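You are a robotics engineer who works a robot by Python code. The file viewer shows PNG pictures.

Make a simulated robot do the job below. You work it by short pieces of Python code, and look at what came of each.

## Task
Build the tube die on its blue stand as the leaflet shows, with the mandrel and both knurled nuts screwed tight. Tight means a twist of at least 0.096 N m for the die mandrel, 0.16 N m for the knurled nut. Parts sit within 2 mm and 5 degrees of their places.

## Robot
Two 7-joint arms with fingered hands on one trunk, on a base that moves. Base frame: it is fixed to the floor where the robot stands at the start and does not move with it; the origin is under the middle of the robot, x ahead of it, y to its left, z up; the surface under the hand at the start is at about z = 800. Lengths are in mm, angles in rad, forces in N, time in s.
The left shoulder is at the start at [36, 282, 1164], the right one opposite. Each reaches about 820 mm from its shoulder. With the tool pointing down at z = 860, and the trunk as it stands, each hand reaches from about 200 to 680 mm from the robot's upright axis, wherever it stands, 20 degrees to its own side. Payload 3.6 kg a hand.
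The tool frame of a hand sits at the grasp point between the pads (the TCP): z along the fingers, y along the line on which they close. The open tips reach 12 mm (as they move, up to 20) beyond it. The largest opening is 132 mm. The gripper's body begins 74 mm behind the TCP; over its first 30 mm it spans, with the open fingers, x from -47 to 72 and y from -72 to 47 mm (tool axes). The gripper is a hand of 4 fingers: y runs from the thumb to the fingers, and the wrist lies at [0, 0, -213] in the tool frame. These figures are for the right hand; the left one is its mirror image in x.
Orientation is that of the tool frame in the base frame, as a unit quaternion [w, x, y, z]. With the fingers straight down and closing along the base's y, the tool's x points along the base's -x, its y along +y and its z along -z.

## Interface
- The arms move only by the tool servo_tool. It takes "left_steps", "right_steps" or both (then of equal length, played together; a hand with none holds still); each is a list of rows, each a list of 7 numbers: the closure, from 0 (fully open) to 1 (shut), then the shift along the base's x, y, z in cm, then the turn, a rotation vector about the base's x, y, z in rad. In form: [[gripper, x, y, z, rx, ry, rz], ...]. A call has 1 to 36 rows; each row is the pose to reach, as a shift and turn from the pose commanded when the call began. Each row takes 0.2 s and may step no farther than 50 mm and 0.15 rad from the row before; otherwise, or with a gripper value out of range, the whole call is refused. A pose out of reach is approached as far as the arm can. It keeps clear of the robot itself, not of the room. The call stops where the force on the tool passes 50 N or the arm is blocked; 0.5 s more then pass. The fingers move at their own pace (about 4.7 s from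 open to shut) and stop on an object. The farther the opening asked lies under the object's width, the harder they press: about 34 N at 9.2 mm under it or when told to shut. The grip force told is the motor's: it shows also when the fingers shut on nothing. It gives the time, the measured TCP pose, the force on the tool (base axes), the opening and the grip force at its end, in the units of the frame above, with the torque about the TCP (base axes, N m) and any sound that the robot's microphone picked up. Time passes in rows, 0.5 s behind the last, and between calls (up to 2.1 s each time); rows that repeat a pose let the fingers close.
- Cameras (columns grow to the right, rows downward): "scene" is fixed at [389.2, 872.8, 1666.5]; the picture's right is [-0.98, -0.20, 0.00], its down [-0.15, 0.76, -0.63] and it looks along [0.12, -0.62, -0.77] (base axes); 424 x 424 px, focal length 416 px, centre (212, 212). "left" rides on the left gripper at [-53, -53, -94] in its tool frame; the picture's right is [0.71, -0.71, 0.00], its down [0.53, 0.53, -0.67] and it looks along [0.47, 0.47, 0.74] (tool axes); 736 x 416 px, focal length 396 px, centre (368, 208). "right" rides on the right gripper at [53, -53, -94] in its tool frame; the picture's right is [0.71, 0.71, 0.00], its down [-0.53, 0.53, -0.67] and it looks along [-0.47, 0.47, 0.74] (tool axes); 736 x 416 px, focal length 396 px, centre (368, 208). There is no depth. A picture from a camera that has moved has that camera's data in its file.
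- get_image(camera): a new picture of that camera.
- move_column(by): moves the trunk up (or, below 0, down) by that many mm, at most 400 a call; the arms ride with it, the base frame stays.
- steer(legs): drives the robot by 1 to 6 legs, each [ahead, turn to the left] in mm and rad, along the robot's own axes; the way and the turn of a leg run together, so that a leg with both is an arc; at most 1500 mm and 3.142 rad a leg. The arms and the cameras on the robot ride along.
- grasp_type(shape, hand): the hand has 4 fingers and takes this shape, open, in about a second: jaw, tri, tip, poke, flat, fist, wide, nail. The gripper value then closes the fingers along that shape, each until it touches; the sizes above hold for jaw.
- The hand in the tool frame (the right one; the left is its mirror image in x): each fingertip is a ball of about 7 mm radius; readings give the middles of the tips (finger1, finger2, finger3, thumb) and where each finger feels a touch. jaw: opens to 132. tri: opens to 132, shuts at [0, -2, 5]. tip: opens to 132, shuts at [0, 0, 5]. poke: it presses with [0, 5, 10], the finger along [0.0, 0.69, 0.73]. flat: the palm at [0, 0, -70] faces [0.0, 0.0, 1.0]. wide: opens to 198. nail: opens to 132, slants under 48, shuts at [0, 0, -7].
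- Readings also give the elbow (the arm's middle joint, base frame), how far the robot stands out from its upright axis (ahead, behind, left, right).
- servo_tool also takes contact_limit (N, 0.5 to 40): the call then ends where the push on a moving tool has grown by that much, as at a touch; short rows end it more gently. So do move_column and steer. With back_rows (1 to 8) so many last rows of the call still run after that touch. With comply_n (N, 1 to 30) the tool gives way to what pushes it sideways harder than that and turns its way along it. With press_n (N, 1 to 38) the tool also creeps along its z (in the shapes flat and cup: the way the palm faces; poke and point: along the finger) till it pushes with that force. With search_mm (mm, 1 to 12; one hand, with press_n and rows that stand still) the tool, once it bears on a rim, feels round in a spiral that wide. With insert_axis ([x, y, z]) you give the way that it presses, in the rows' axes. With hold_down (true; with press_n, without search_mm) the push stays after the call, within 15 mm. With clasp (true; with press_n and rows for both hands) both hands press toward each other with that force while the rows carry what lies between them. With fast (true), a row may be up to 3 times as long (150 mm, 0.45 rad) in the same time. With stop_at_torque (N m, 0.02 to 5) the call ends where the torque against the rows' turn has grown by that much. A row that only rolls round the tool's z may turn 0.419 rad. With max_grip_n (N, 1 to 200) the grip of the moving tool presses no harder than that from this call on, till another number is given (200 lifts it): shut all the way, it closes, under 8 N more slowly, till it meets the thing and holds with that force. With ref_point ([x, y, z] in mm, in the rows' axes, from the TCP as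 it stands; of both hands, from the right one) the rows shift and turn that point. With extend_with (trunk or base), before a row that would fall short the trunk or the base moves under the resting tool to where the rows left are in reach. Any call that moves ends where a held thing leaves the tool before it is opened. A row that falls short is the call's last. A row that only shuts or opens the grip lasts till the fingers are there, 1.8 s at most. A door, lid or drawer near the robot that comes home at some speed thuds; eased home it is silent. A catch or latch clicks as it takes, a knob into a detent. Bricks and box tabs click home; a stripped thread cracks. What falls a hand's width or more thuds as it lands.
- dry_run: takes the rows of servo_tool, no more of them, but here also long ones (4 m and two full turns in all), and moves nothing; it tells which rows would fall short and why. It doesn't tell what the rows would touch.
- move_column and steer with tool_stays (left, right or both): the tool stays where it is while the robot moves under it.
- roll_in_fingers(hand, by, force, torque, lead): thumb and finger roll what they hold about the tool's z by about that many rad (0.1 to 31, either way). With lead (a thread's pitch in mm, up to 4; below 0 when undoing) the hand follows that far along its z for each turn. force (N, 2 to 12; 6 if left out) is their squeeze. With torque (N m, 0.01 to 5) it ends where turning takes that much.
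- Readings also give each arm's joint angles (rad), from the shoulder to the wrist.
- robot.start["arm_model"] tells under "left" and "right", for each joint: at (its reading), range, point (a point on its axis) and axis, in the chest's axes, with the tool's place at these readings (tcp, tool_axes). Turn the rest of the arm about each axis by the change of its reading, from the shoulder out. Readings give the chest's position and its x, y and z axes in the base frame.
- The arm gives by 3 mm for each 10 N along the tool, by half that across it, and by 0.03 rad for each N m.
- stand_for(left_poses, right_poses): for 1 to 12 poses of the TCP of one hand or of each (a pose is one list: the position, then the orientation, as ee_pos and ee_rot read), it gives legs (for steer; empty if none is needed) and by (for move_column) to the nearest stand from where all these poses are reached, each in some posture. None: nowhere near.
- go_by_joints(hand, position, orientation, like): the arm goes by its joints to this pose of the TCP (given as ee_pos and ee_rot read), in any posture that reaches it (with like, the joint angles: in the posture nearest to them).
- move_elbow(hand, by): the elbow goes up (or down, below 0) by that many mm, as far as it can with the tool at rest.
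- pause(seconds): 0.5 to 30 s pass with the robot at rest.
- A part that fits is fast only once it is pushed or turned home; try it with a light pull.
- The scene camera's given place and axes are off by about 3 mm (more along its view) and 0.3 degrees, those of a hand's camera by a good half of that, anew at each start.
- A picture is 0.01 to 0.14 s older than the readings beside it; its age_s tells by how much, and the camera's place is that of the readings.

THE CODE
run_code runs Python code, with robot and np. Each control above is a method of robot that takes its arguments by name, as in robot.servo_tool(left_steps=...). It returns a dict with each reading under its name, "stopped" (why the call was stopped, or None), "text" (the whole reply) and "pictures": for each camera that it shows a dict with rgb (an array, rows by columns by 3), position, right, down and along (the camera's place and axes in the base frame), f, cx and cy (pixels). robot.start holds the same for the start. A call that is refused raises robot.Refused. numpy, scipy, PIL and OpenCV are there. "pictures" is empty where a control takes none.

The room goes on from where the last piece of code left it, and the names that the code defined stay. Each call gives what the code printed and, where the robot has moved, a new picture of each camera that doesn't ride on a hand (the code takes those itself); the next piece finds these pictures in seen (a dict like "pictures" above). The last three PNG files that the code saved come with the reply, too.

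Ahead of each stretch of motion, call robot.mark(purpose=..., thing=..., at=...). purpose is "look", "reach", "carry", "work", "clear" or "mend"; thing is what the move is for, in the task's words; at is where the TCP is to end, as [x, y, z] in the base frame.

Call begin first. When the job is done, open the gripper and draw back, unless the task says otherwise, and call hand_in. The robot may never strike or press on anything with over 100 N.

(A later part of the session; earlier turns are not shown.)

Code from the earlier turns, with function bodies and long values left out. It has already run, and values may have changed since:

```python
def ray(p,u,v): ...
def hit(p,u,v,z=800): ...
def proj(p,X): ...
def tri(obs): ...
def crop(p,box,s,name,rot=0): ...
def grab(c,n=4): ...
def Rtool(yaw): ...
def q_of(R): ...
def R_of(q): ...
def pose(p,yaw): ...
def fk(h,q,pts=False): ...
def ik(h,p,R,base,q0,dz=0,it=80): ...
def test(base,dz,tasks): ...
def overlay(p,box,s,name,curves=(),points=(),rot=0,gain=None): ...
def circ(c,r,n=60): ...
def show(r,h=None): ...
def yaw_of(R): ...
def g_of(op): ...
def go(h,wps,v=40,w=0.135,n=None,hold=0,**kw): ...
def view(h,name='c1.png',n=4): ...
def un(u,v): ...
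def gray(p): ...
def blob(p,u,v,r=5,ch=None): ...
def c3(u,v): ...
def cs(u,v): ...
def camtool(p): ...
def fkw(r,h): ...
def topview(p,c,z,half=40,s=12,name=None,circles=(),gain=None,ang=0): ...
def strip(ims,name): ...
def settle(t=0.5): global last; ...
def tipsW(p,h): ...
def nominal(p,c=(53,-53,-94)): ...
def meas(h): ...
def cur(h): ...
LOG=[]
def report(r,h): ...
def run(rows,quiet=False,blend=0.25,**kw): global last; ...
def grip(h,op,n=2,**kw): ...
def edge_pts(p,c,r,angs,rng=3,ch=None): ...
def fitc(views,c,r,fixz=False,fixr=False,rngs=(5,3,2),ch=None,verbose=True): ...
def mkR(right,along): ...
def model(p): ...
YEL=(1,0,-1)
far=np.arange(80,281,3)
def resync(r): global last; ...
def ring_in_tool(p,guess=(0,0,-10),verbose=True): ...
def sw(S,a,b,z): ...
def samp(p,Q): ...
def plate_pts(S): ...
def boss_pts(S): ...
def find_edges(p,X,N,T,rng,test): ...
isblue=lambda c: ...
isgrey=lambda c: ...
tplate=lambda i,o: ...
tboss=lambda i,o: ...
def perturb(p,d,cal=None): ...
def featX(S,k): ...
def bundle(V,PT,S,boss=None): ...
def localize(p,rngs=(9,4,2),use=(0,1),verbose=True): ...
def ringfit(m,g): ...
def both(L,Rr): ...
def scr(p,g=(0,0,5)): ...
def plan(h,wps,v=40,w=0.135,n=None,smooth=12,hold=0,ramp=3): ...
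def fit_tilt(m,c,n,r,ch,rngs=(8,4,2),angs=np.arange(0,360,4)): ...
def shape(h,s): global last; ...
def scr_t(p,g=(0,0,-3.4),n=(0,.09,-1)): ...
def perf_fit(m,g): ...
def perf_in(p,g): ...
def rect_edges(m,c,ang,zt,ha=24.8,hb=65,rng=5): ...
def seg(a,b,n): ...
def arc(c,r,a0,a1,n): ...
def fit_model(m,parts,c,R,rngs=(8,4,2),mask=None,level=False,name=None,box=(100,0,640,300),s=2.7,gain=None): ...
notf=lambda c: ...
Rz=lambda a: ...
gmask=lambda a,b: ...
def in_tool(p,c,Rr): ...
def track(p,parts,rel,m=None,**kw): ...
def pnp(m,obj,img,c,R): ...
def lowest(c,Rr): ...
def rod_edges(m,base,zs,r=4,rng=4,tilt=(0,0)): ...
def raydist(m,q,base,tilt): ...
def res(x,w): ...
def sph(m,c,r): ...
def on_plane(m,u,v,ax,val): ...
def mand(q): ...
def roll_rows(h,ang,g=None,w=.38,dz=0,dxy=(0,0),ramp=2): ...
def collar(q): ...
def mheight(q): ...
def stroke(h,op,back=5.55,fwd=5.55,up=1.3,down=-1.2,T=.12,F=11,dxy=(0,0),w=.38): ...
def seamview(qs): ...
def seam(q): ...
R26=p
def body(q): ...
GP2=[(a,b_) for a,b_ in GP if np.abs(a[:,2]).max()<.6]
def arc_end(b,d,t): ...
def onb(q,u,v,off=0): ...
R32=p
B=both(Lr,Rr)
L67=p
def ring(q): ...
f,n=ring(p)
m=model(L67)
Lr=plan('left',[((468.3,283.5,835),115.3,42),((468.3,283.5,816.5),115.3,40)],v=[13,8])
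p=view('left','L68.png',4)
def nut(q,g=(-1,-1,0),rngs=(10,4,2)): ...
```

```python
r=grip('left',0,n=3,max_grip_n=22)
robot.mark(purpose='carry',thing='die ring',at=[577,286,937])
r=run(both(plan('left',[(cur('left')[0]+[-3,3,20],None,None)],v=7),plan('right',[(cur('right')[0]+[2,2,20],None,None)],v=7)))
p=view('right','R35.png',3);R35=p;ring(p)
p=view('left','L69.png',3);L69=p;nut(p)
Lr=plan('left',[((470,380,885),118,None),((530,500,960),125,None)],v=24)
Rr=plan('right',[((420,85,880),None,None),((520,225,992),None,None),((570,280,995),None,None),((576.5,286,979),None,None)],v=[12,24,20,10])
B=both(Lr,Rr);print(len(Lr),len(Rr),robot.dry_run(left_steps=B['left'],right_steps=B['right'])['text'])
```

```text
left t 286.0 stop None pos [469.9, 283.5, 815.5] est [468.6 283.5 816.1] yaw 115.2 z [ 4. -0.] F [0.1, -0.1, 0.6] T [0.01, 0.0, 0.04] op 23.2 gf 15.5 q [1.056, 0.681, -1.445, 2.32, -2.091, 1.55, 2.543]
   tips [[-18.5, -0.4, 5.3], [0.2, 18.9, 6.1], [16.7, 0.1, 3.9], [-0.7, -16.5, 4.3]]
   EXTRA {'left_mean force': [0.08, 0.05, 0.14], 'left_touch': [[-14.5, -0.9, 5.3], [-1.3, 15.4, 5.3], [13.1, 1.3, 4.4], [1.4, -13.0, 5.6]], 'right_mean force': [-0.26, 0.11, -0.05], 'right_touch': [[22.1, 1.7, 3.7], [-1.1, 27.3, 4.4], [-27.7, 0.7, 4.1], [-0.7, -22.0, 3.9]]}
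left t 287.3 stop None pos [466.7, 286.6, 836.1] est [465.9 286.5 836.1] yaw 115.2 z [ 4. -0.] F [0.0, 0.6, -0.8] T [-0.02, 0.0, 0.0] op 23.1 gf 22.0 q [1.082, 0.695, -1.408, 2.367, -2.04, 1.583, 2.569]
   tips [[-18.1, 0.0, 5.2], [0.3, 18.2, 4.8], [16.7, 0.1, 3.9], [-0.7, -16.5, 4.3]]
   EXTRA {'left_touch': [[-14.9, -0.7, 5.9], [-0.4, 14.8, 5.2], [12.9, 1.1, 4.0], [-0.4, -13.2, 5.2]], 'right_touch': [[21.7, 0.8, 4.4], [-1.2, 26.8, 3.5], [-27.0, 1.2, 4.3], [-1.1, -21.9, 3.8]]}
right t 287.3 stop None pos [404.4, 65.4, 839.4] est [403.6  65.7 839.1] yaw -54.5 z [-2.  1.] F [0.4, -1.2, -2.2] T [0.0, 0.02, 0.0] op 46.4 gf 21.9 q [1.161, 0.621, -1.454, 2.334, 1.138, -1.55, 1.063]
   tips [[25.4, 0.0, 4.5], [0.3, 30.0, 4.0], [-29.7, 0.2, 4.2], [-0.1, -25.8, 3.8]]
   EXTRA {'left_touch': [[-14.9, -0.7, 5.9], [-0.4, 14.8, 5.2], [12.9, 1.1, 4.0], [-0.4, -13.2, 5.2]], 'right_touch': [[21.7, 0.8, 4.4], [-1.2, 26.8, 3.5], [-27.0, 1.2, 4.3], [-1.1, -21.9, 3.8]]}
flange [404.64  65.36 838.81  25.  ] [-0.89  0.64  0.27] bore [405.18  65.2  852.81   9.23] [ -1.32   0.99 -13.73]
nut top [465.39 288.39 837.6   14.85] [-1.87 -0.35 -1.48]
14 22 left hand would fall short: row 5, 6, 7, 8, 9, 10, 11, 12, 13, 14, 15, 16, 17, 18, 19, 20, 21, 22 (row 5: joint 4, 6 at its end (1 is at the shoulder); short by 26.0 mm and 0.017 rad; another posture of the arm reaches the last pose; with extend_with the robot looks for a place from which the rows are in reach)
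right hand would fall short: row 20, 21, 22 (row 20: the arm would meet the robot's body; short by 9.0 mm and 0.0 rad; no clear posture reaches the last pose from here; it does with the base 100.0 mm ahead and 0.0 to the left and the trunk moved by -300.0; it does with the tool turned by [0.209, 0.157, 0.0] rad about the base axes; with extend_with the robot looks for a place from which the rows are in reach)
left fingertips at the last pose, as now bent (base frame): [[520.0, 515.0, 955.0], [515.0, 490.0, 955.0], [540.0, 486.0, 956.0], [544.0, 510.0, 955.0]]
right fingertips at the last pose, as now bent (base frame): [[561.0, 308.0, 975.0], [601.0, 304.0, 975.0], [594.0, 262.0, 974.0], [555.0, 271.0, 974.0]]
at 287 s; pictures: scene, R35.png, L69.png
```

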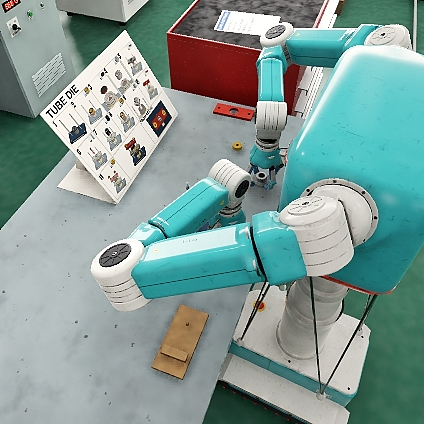

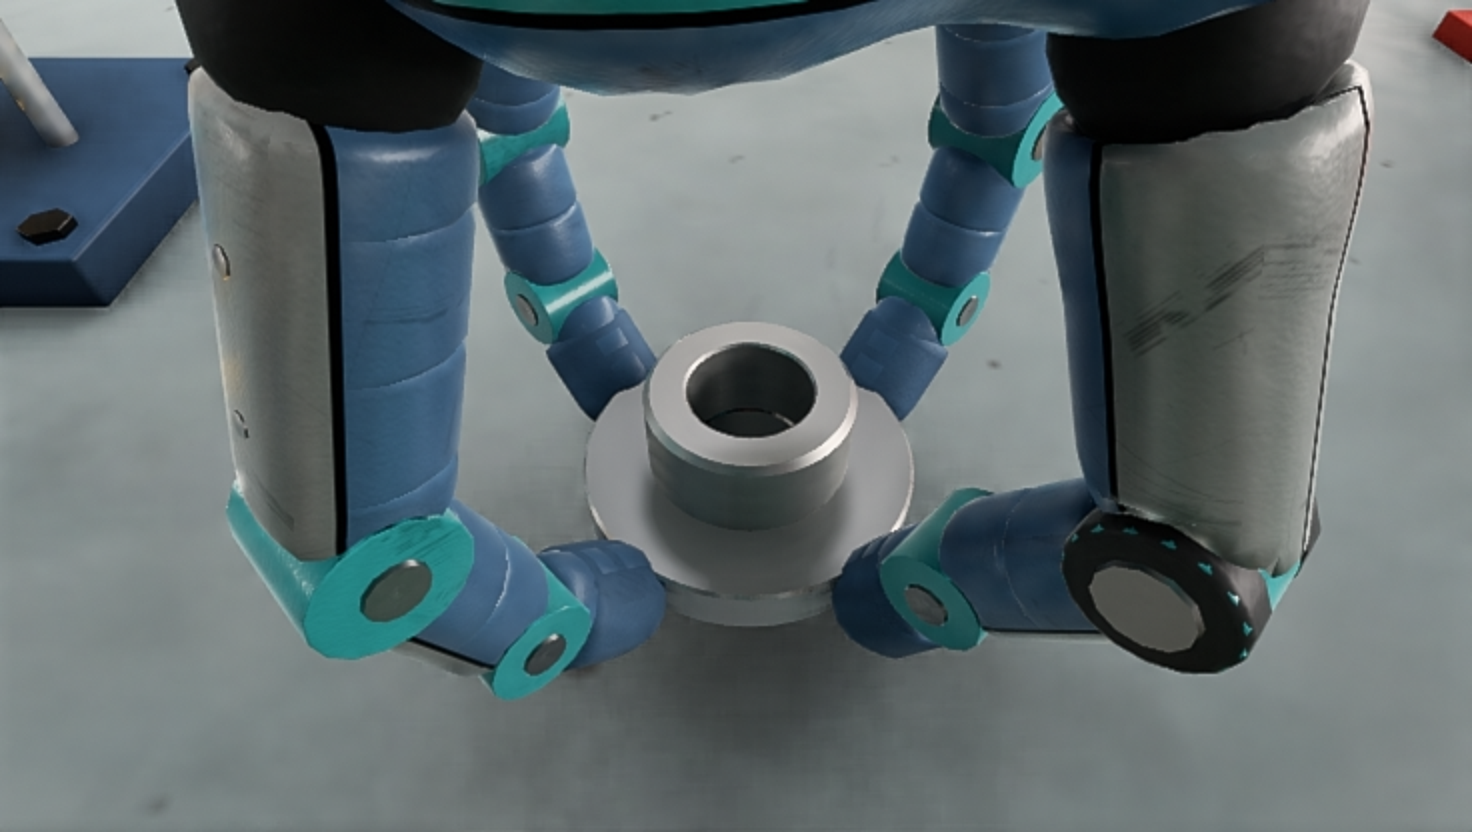

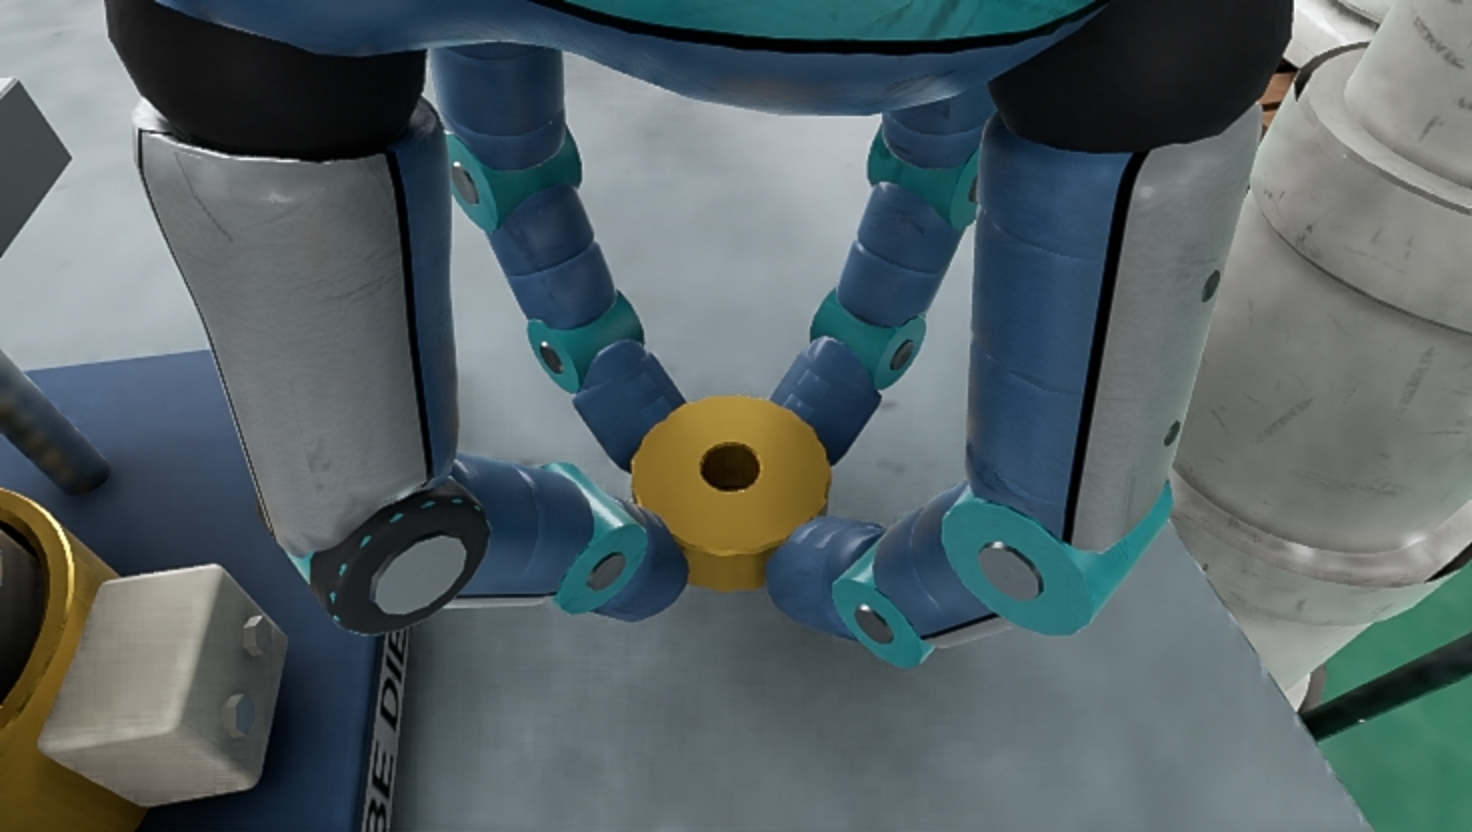

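```python
Lr=plan('left',[((467,286,935),None,None),((505,318,992),None,None),((590,440,995),130,None),((650,560,985),150,None)],v=24,w=.11)
for end in (979,936):
    Rr=plan('right',[((420,85,880),None,None),((520,225,992),None,None),((570,280,995),None,None),((576.5,286,end),None,None)],v=[6,24,20,12])
    B=both(Lr,Rr);print(len(Lr),len(Rr),robot.dry_run(left_steps=B['left'],right_steps=B['right'])['text'])
```

```text
23 25 right hand would fall short: row 23, 24, 25 (row 23: the arm would meet the robot's body; short by 8.0 mm and 0.0 rad; no clear posture reaches the last pose from here; it does with the base 100.0 mm ahead and 0.0 to the left and the trunk moved by -300.0; it does with the tool turned by [0.209, 0.157, 0.0] rad about the base axes; with extend_with the robot looks for a place from which the rows are in reach)
left fingertips at the last pose, as now bent (base frame): [[634.0, 569.0, 980.0], [641.0, 545.0, 980.0], [665.0, 552.0, 981.0], [659.0, 575.0, 980.0]]
right fingertips at the last pose, as now bent (base frame): [[561.0, 308.0, 975.0], [601.0, 304.0, 975.0], [594.0, 262.0, 974.0], [555.0, 271.0, 974.0]]
23 29 right hand would fall short: row 24, 25, 26, 27, 28, 29 (row 24: the arm would meet the robot's body; short by 12.0 mm and 0.0 rad; no clear posture reaches the last pose from here; it does with the tool turned by [0.419, 0.297, 0.0] rad about the base axes; with extend_with the robot looks for a place from which the rows are in reach)
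left fingertips at the last pose, as now bent (base frame): [[634.0, 569.0, 980.0], [641.0, 545.0, 980.0], [665.0, 552.0, 981.0], [659.0, 575.0, 980.0]]
right fingertips at the last pose, as now bent (base frame): [[561.0, 308.0, 932.0], [601.0, 304.0, 932.0], [594.0, 262.0, 931.0], [555.0, 271.0, 931.0]]
at 287 s; pictures: scene
```

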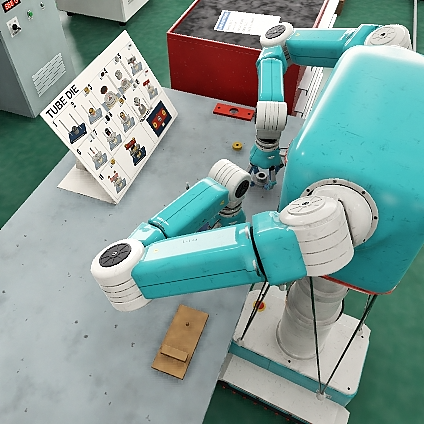

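```python
robot.mark(purpose='carry',thing='die ring',at=[577,286,937])
resync(robot.steer(legs=[[-30,.175]]))
e=cur('left')[0];print(yaw_of(cur('left')[1]),yaw_of(cur('right')[1]))
Lr=plan('left',[((e[0]+50,e[1]+50,880),None,None),((560,470,950),138,None),((640,545,990),150,None)],v=22,w=.11)
for end in (936,979):
    Rr=plan('right',[((425,125,900),-48,None),((520,228,992),-54.4,None),((570,280,995),-54.4,None),((576.5,286,end),-54.4,None)],v=[18,24,20,10])
    B=both(Lr,Rr);print(len(Lr),len(Rr),robot.dry_run(left_steps=B['left'],right_steps=B['right'])['text'])
p=view('right','R36.png',3);ring(p)
p=view('left','L70.png',3);nut(p)
```

```text
t 289.0 stop None base [161.2, 226.8, -0.079] trunk [-436.0, 240.0] L [420.7, 330.5, 836.8] [501.6, 607.7, 1061.2] R [397.6, 102.8, 838.8] [455.9, -181.6, 1070.4] None
125.33157530189933 -44.41124658410454
19 24 every row is in reach
left fingertips at the last pose, as now bent (base frame): [[624.0, 555.0, 984.0], [631.0, 530.0, 984.0], [655.0, 537.0, 985.0], [649.0, 561.0, 984.0]]
right fingertips at the last pose, as now bent (base frame): [[562.0, 307.0, 931.0], [601.0, 304.0, 931.0], [594.0, 262.0, 931.0], [556.0, 271.0, 931.0]]
19 20 every row is in reach
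left fingertips at the last pose, as now bent (base frame): [[624.0, 555.0, 984.0], [631.0, 530.0, 984.0], [655.0, 537.0, 985.0], [649.0, 561.0, 984.0]]
right fingertips at the last pose, as now bent (base frame): [[562.0, 307.0, 974.0], [601.0, 304.0, 974.0], [594.0, 262.0, 974.0], [556.0, 271.0, 974.0]]
flange [400.01 102.84 837.43  25.  ] [-1.69  1.71  1.37] bore [400.27 102.52 851.43   9.35] [ -2.09   1.69 -12.63]
nut top [419.93 332.25 838.3   14.85] [-1.87 -0.39 -1.5 ]
at 289 s; pictures: scene, R36.png, L70.png
```

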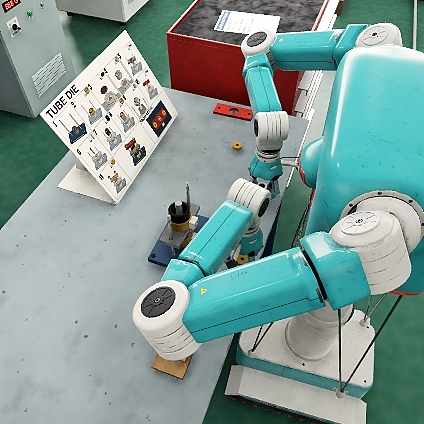

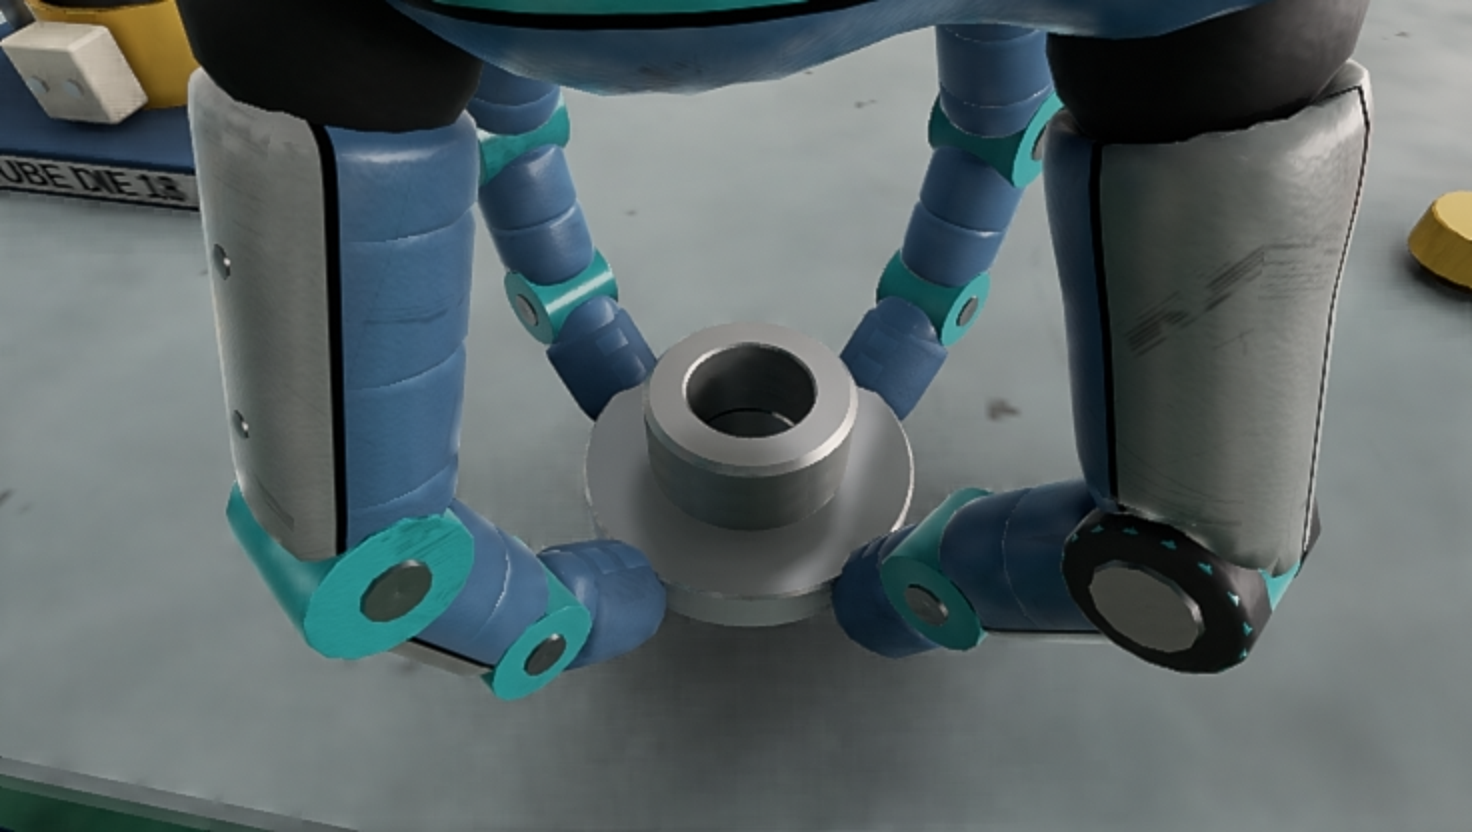

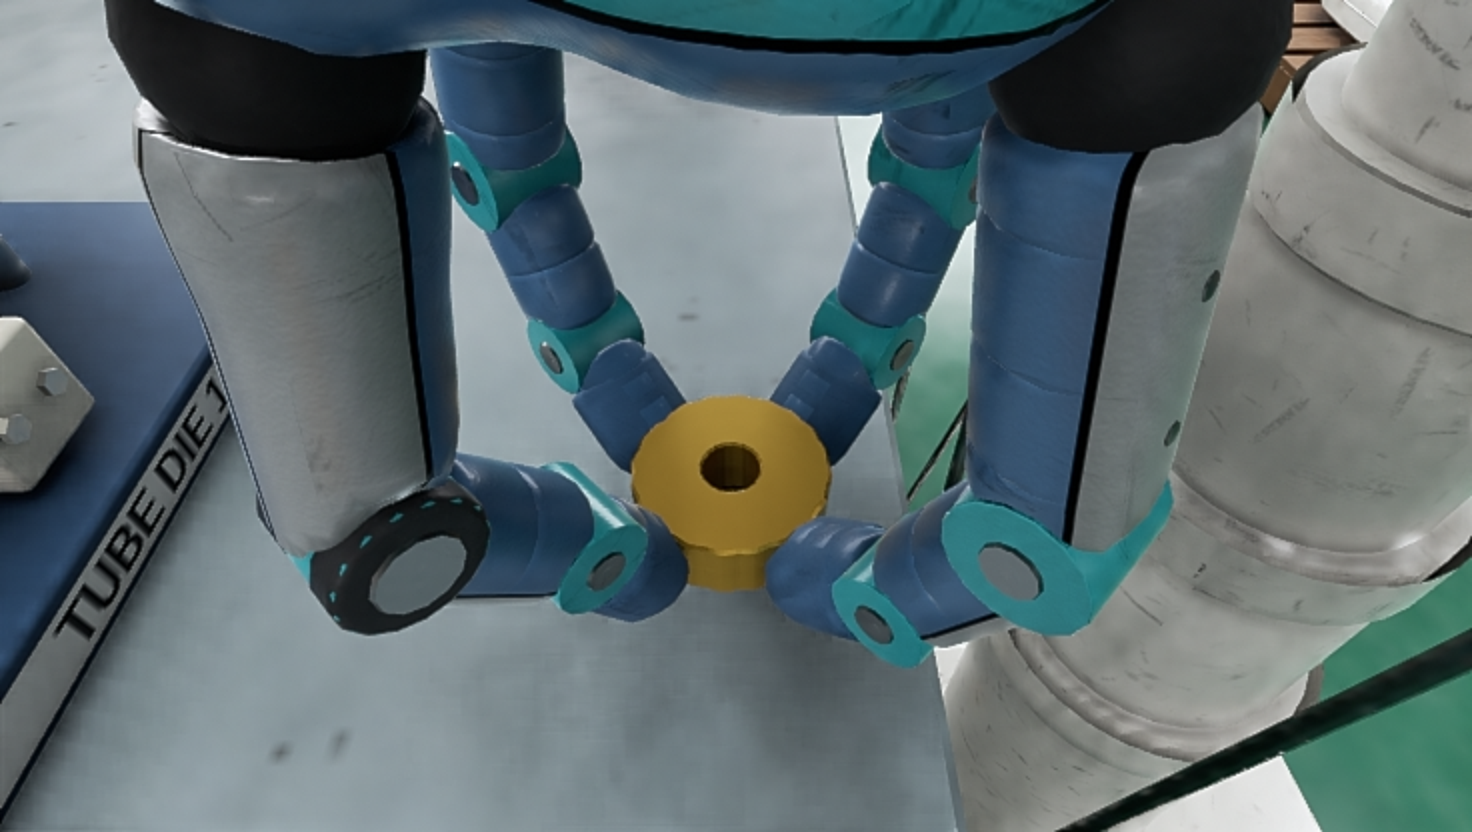

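```python
r=run(B)
p=view('left','L71.png',3);L71=p
p=view('right','R37.png',4);R37=p;f,n=ring(p);m=model(p)
x1=fitc([(m,np.arange(-70,71,3))],[576.5,286,927.3],25,fixr=True,fixz=True,rngs=(5,3,1.5))
x2=fitc([(m,np.arange(-70,71,3))],[576.5,286,909.8],29.5,fixr=True,fixz=True,rngs=(5,3,1.5))
overlay(m,(240,0,480,220),5,'a.png',[circ(x1[:3],25),circ(x2[:3],29.5),circ(f[:3],25)],rot=180,gain=.5)
```

```text
left t 293.5 stop None pos [639.0, 546.3, 989.2] est [639.8 545.3 989.8] yaw 150.2 z [ 4. -1.] F [-1.1, 0.3, -0.4] T [0.01, 0.01, -0.02] op 22.9 gf 22.2 q [1.232, 1.344, -1.082, 1.834, -1.484, 1.573, 1.897]
   tips [[-18.1, 0.0, 5.2], [0.3, 18.2, 4.8], [16.7, 0.1, 3.9], [-0.7, -16.5, 4.3]]
   EXTRA {'left_touch': [[-15.5, -0.6, 4.7], [0.4, 15.4, 5.1], [12.9, 0.9, 3.5], [-0.1, -12.6, 5.3]], 'right_touch': [[22.4, 1.2, 3.7], [-1.4, 26.6, 4.3], [-26.6, 0.7, 4.6], [-0.7, -23.2, 3.8]]}
right t 293.5 stop None pos [575.6, 286.4, 979.3] est [576.3 286.1 979.1] yaw -54.3 z [-2.  1.] F [0.0, -0.4, -1.8] T [0.02, 0.01, 0.02] op 46.1 gf 22.2 q [1.614, 0.112, -1.168, 1.274, 1.504, -1.658, 0.756]
   tips [[25.4, 0.0, 4.5], [0.3, 30.0, 4.0], [-29.7, 0.2, 4.2], [-0.1, -25.8, 3.8]]
   EXTRA {'left_touch': [[-15.5, -0.6, 4.7], [0.4, 15.4, 5.1], [12.9, 0.9, 3.5], [-0.1, -12.6, 5.3]], 'right_touch': [[22.4, 1.2, 3.7], [-1.4, 26.6, 4.3], [-26.6, 0.7, 4.6], [-0.7, -23.2, 3.8]]}
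flange [578.01 285.84 978.01  25.  ] [-1.22  1.26  1.07] bore [577.93 285.47 992.01   9.32] [ -1.47   0.98 -12.94]
fit [577.35 285.58 927.3   25.  ] med 0.2 n 44
fit [578.08 286.37 909.8   29.5 ] med 0.37 n 41
at 293 s; pictures: scene, L71.png, R37.png, a.png
```

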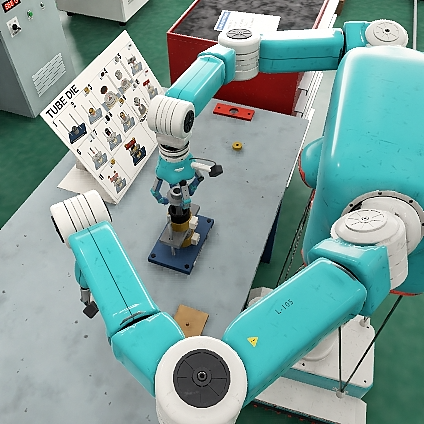

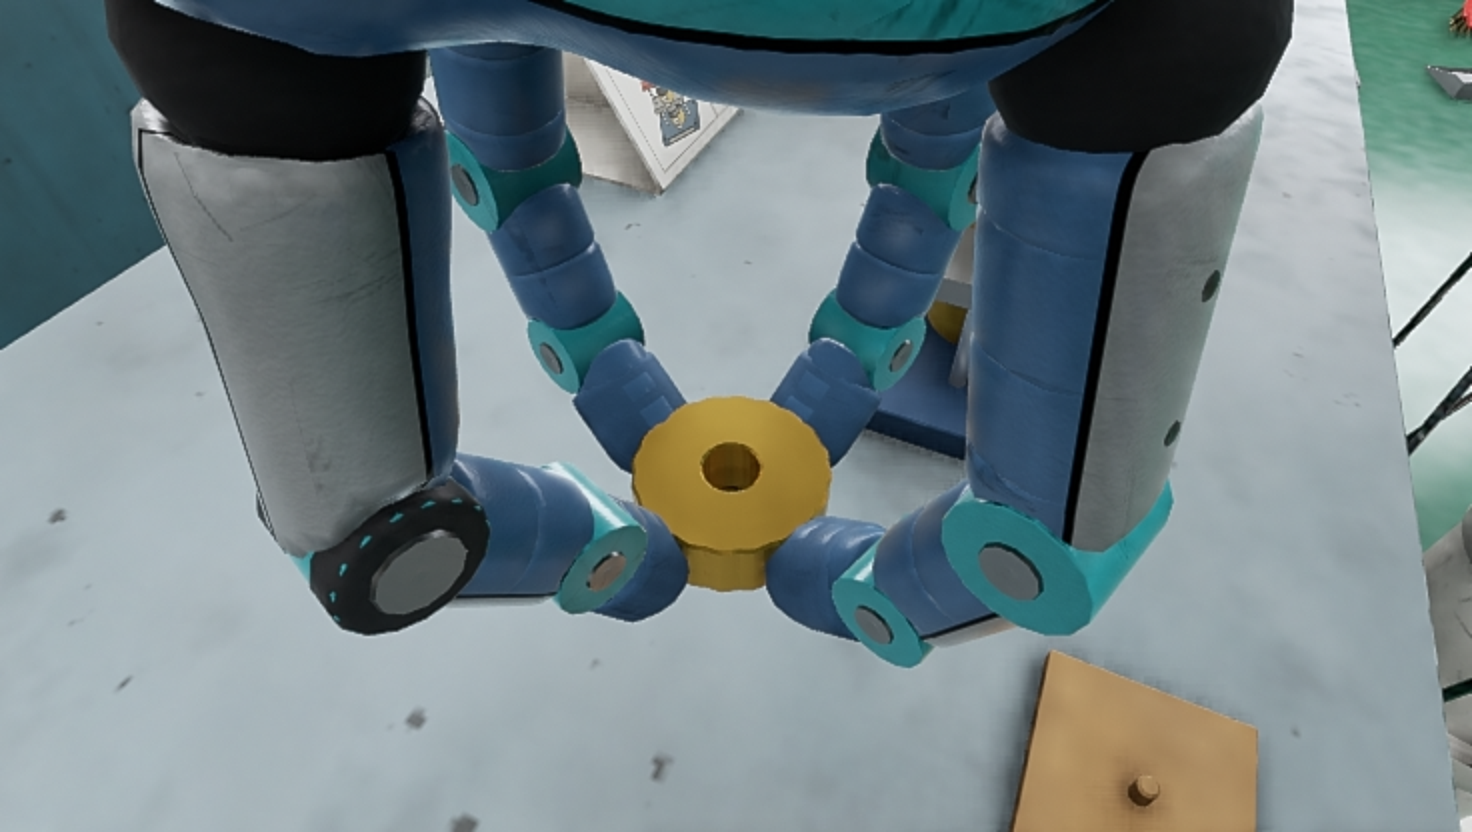

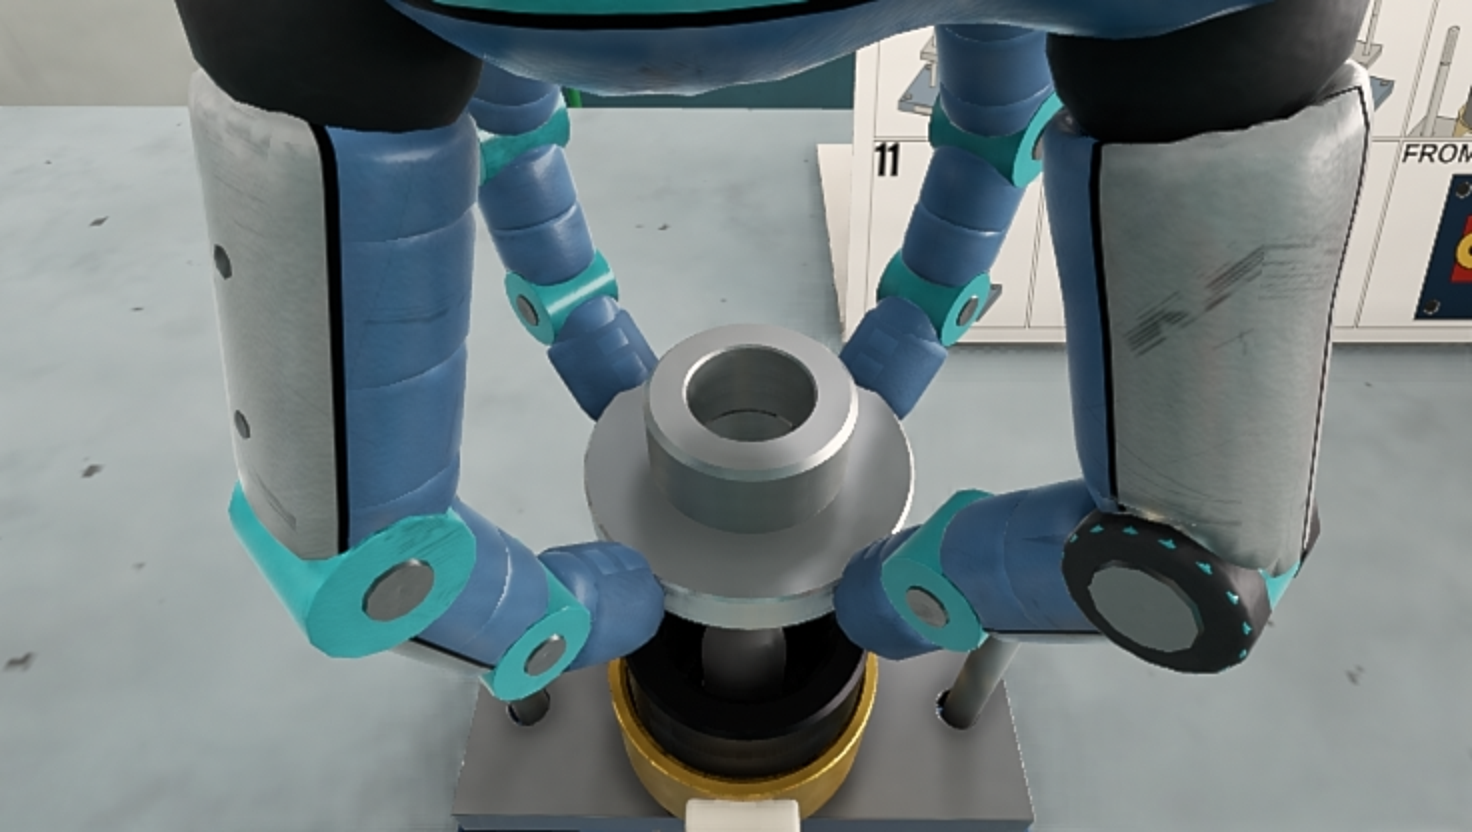

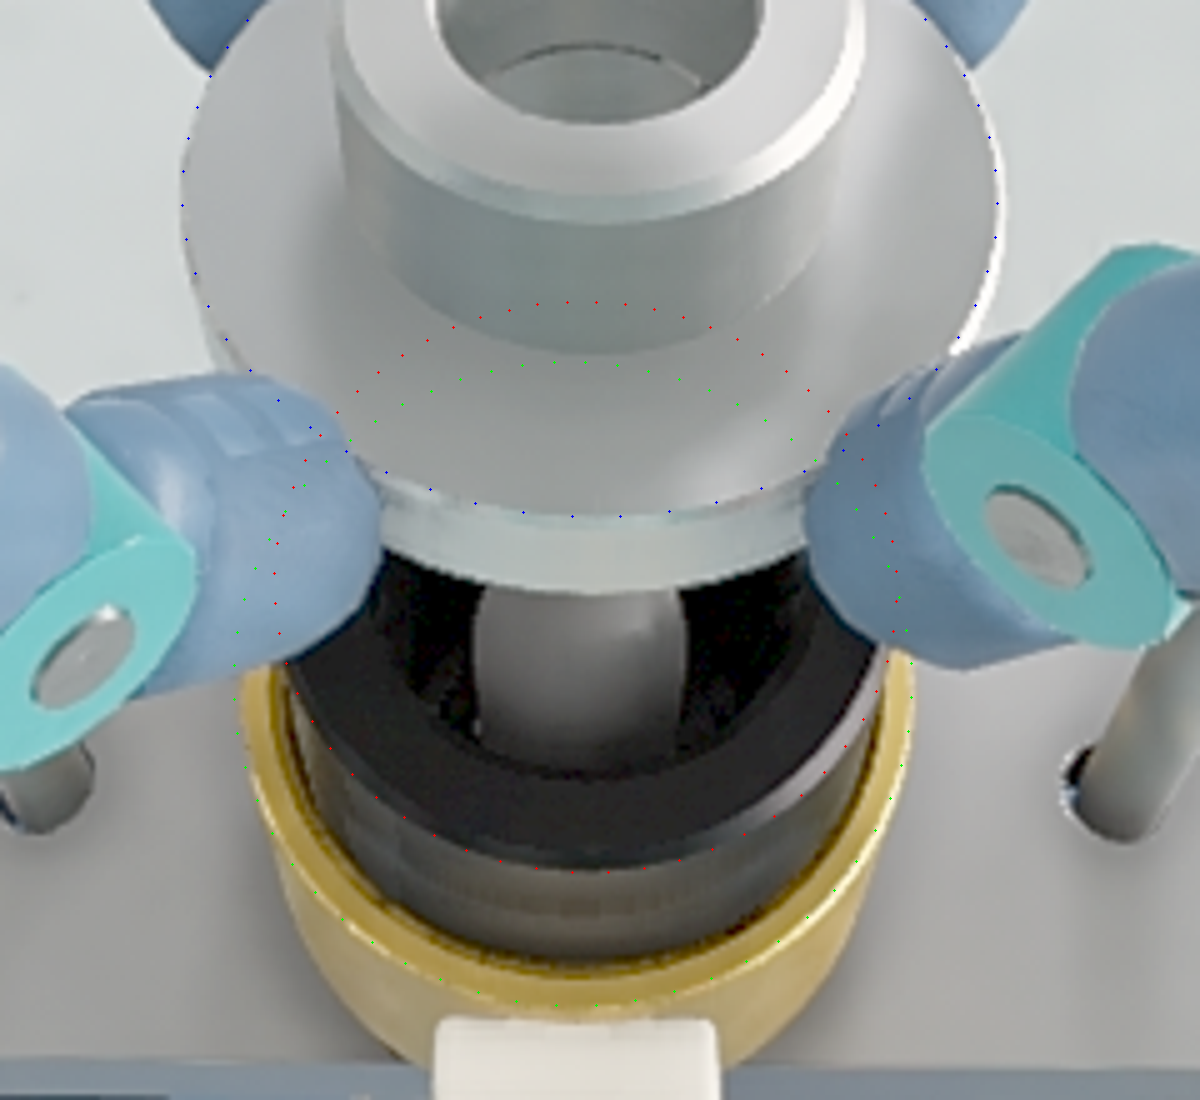

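```python
e=cur('right')[0];t_=e[:2]+[.1,0]
r=go('right',[(np.r_[t_,966],None,None),(np.r_[t_,950],None,None),(np.r_[t_,932],None,None)],v=[3,4,3],contact_limit=5)
p=view('right','R38.png',4);R38=p;f,n=ring(p);m=model(p)
cG,RG=fit_model(m,GP2,[577,285.8,882.3],Rz(-9.8),mask=gmask,rngs=(8,4,2),level=True)
overlay(m,(240,40,480,260),5,'a.png',[circ(np.r_[cG[:2],cG[2]+45],25)],rot=180,gain=.5)
```

```text
right t 297.4 stop stopped in row 17 (right hand): the force on the tool changed by as much as was asked; the commanded pose now lies on the row's line, as far along as the tool got pos [575.3, 286.7, 938.5] est [576.1 286.2 938.5] yaw -54.3 z [1. 2.] F [0.2, -0.3, -0.2] T [0.01, -0.03, 0.0] op 46.2 gf 22.1 q [1.546, 0.094, -1.216, 1.272, 1.447, -1.604, 0.752]
   tips [[25.4, 0.0, 4.5], [0.3, 30.0, 4.0], [-29.7, 0.2, 4.2], [-0.1, -25.8, 3.8]]
   EXTRA {'left_touch': [[-15.1, -1.0, 4.7], [0.4, 14.7, 4.3], [12.7, -0.1, 3.6], [0.4, -12.7, 4.6]], 'right_touch': [[22.9, 1.0, 3.8], [-0.4, 27.4, 4.3], [-26.4, 1.1, 4.2], [-1.2, -22.5, 3.4]], 'stopped in row 17 (right hand)': "the force on the tool changed by as much as was asked; the commanded pose now lies on the row's line, as far along as the tool got"}
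flange [577.8  286.01 937.6   25.  ] [-1.19  1.23  0.9 ] bore [577.07 286.92 951.6    8.01] [ -0.     1.18 -13.1 ]
model [576.94 286.74 882.63] ang -9.56 normal(deg) [-0. -0.] med 0.20 n 60
at 297 s; pictures: scene, R38.png, a.png
```

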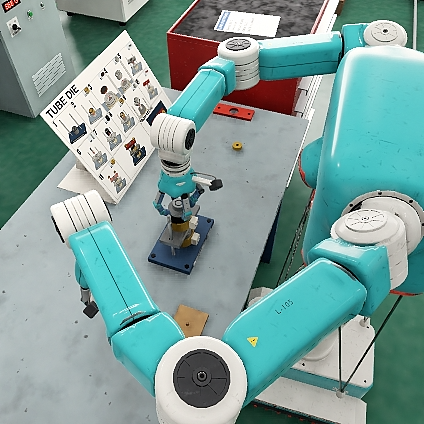

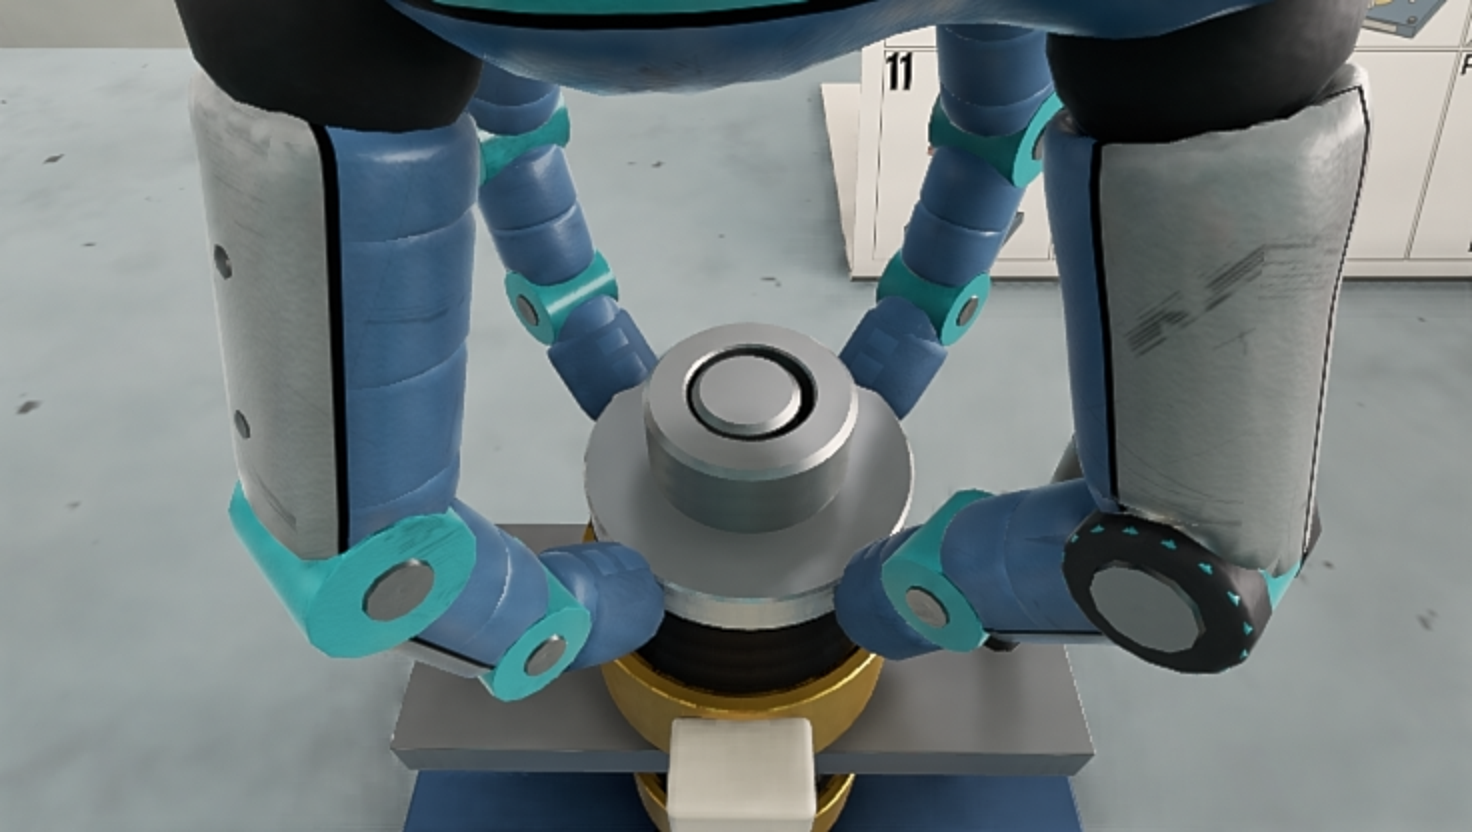

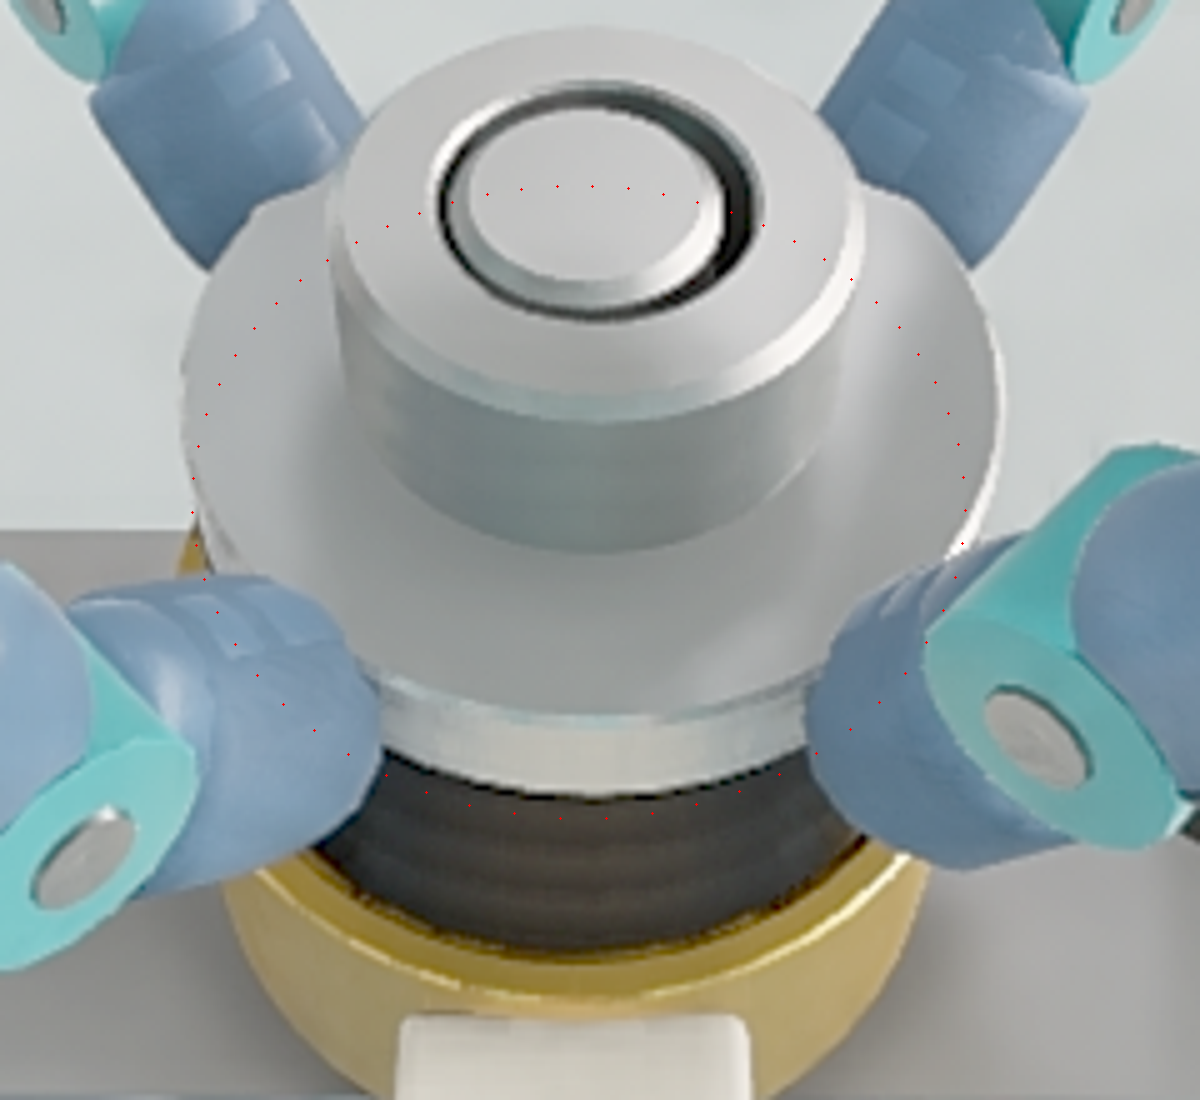

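```python
for r_ in LOG:
    if r_.get('left_shape')=='nail': print(r_['clock'],r_['left_ee_pos'],r_['left_opening'],r_['left_grasp_force'],r_['left_ft_force'],r_['left_fingertips'],r_.get('left_touch'))
m=model(R26)
for uv,z in (((1060,424),801),((1068,404),809),((1068,404),811),((1058,167),809),((1045,185),809)): print(uv,z,hit(m,*un(*uv),z))
m=model(R32);print(hit(m,*un(1402,131),809),hit(m,*un(1459,146),809))
S7=grab('scene',4);crop(S7,(195,80,285,160),12,'a.png')
crop(R26,(150,180,260,350),6,'b.png',180)
```

```text
96.9 [524.0, 573.4, 844.4] 46.5 0.1 [-0.7, 0.1, 0.5] [[-92.8, 0.1, -6.3], [0.1, 28.1, -6.1], [94.3, -0.4, -6.7], [0.3, -30.6, -6.7]] None
98.7 [522.3, 574.5, 816.0] 47.4 0.1 [-0.1, -0.6, -0.7] [[-92.8, 0.1, -6.3], [-0.1, 28.9, -7.1], [93.0, -0.4, -6.5], [-0.1, -29.1, -6.8]] None
100.0 [522.4, 574.5, 816.2] 35.2 0.0 [0.4, 0.0, -0.5] [[-89.8, 0.9, -4.6], [0.1, 23.8, -6.7], [90.9, 0.1, -4.6], [0.6, -24.0, -7.5]] None
101.2 [522.1, 574.2, 816.4] 30.6 5.0 [0.0, 0.1, 1.4] [[-84.1, -0.5, -0.3], [0.4, 21.4, -7.7], [85.2, 0.4, -0.7], [0.2, -21.1, -7.5]] [None, [0.0, 17.7, -6.3], None, [0.2, -16.7, -6.3]]
102.8 [522.6, 576.1, 825.1] 29.4 4.9 [0.0, -0.4, -0.7] [[-79.3, -0.2, 2.5], [-0.3, 20.9, -6.8], [79.0, -0.7, 2.5], [-0.6, -20.0, -7.4]] [None, [2.8, 17.2, -1.5], None, [-0.3, -16.6, -4.9]]
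107.7 [523.5, 575.4, 853.0] 29.5 5.2 [-0.2, -0.6, -0.1] [[-79.3, -0.2, 2.5], [-0.3, 20.9, -6.8], [79.0, -0.7, 2.5], [0.3, -20.9, -7.4]] [None, [2.1, 17.2, -1.5], None, [-0.4, -16.0, -4.1]]
111.9 [567.5, 448.9, 904.9] 29.5 4.7 [-0.4, 0.2, -0.3] [[-79.3, -0.2, 2.5], [-0.3, 20.9, -6.8], [79.0, -0.7, 2.5], [0.3, -20.9, -7.4]] [None, [1.5, 16.9, -2.6], None, [-0.3, -15.7, -3.5]]
118.3 [577.5, 286.3, 865.8] 29.4 4.9 [-0.2, 0.0, 0.0] [[-79.3, -0.2, 2.5], [-0.3, 20.9, -6.8], [79.0, -0.7, 2.5], [0.3, -20.9, -7.4]] [None, [2.0, 16.5, -2.4], None, [-0.4, -16.3, -3.9]]
119.8 [580.9, 287.5, 858.0] 29.4 4.8 [0.5, -0.7, -1.1] [[-79.3, -0.2, 2.5], [-0.3, 20.9, -6.8], [79.0, -0.7, 2.5], [0.3, -20.9, -7.4]] [None, [2.1, 17.0, -2.4], None, [-0.7, -17.0, -3.9]]
120.9 [581.0, 285.8, 855.5] 29.4 5.1 [0.6, 0.2, -1.2] [[-79.3, -0.2, 2.5], [-0.3, 20.9, -6.8], [79.0, -0.7, 2.5], [0.3, -20.9, -7.4]] [None, [2.2, 17.1, -2.3], None, [0.0, -17.0, -3.4]]
122.4 [581.0, 285.8, 855.6] 43.3 0.0 [-0.8, -0.5, 0.6] [[-96.1, -0.1, -9.0], [-0.1, 29.0, -7.0], [95.3, -0.2, -9.0], [-0.2, -28.1, -6.5]] None
126.4 [769.7, 517.3, 870.0] 107.9 0.0 [0.1, 0.8, 0.6] [[-96.1, -0.1, -9.0], [-0.2, 61.5, 4.7], [96.7, -0.1, -10.6], [-0.2, -62.4, 4.5]] None
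128.3 [769.7, 517.1, 870.3] 108.0 0.1 [0.8, 0.7, -0.5] [[-96.1, -0.1, -9.0], [-0.2, 61.5, 4.7], [96.7, -0.1, -10.6], [-0.2, -62.4, 4.5]] None
129.8 [769.6, 517.1, 870.3] 108.0 0.0 [0.1, -0.6, 0.3] [[-96.1, -0.1, -9.0], [-0.2, 61.5, 4.7], [96.7, -0.1, -10.6], [-0.2, -62.4, 4.5]] None
136.0 [769.9, 517.3, 870.3] 108.4 0.0 [-0.4, -0.5, 0.4] [[-96.1, -0.1, -9.0], [-0.2, 61.5, 4.7], [96.7, -0.1, -10.6], [-0.2, -62.4, 4.5]] None
138.2 [769.7, 516.6, 871.8] 108.4 0.1 [-1.0, 0.0, -0.2] [[-96.1, -0.1, -9.0], [-0.2, 61.5, 4.7], [96.7, -0.1, -10.6], [-0.2, -62.4, 4.5]] None
140.2 [769.9, 516.6, 871.6] 108.4 0.1 [0.1, 0.6, -0.4] [[-96.1, -0.1, -9.0], [-0.2, 61.5, 4.7], [96.7, -0.1, -10.6], [-0.2, -62.4, 4.5]] None
141.6 [770.0, 516.7, 871.6] 108.4 0.0 [0.4, 0.2, -1.6] [[-96.1, -0.1, -9.0], [-0.2, 61.5, 4.7], [96.7, -0.1, -10.6], [-0.2, -62.4, 4.5]] None
(1060, 424) 801 [ 471.08 -225.84  801.  ]
(1068, 404) 809 [ 471.81 -226.07  809.  ]
(1068, 404) 811 [ 470.16 -224.64  811.  ]
(1058, 167) 809 [ 595.22 -279.28  809.  ]
(1045, 185) 809 [ 583.54 -268.55  809.  ]
[ 603.62 -257.24  809.  ] [ 588.31 -272.46  809.  ]
at 297 s; pictures: a.png, b.png
```

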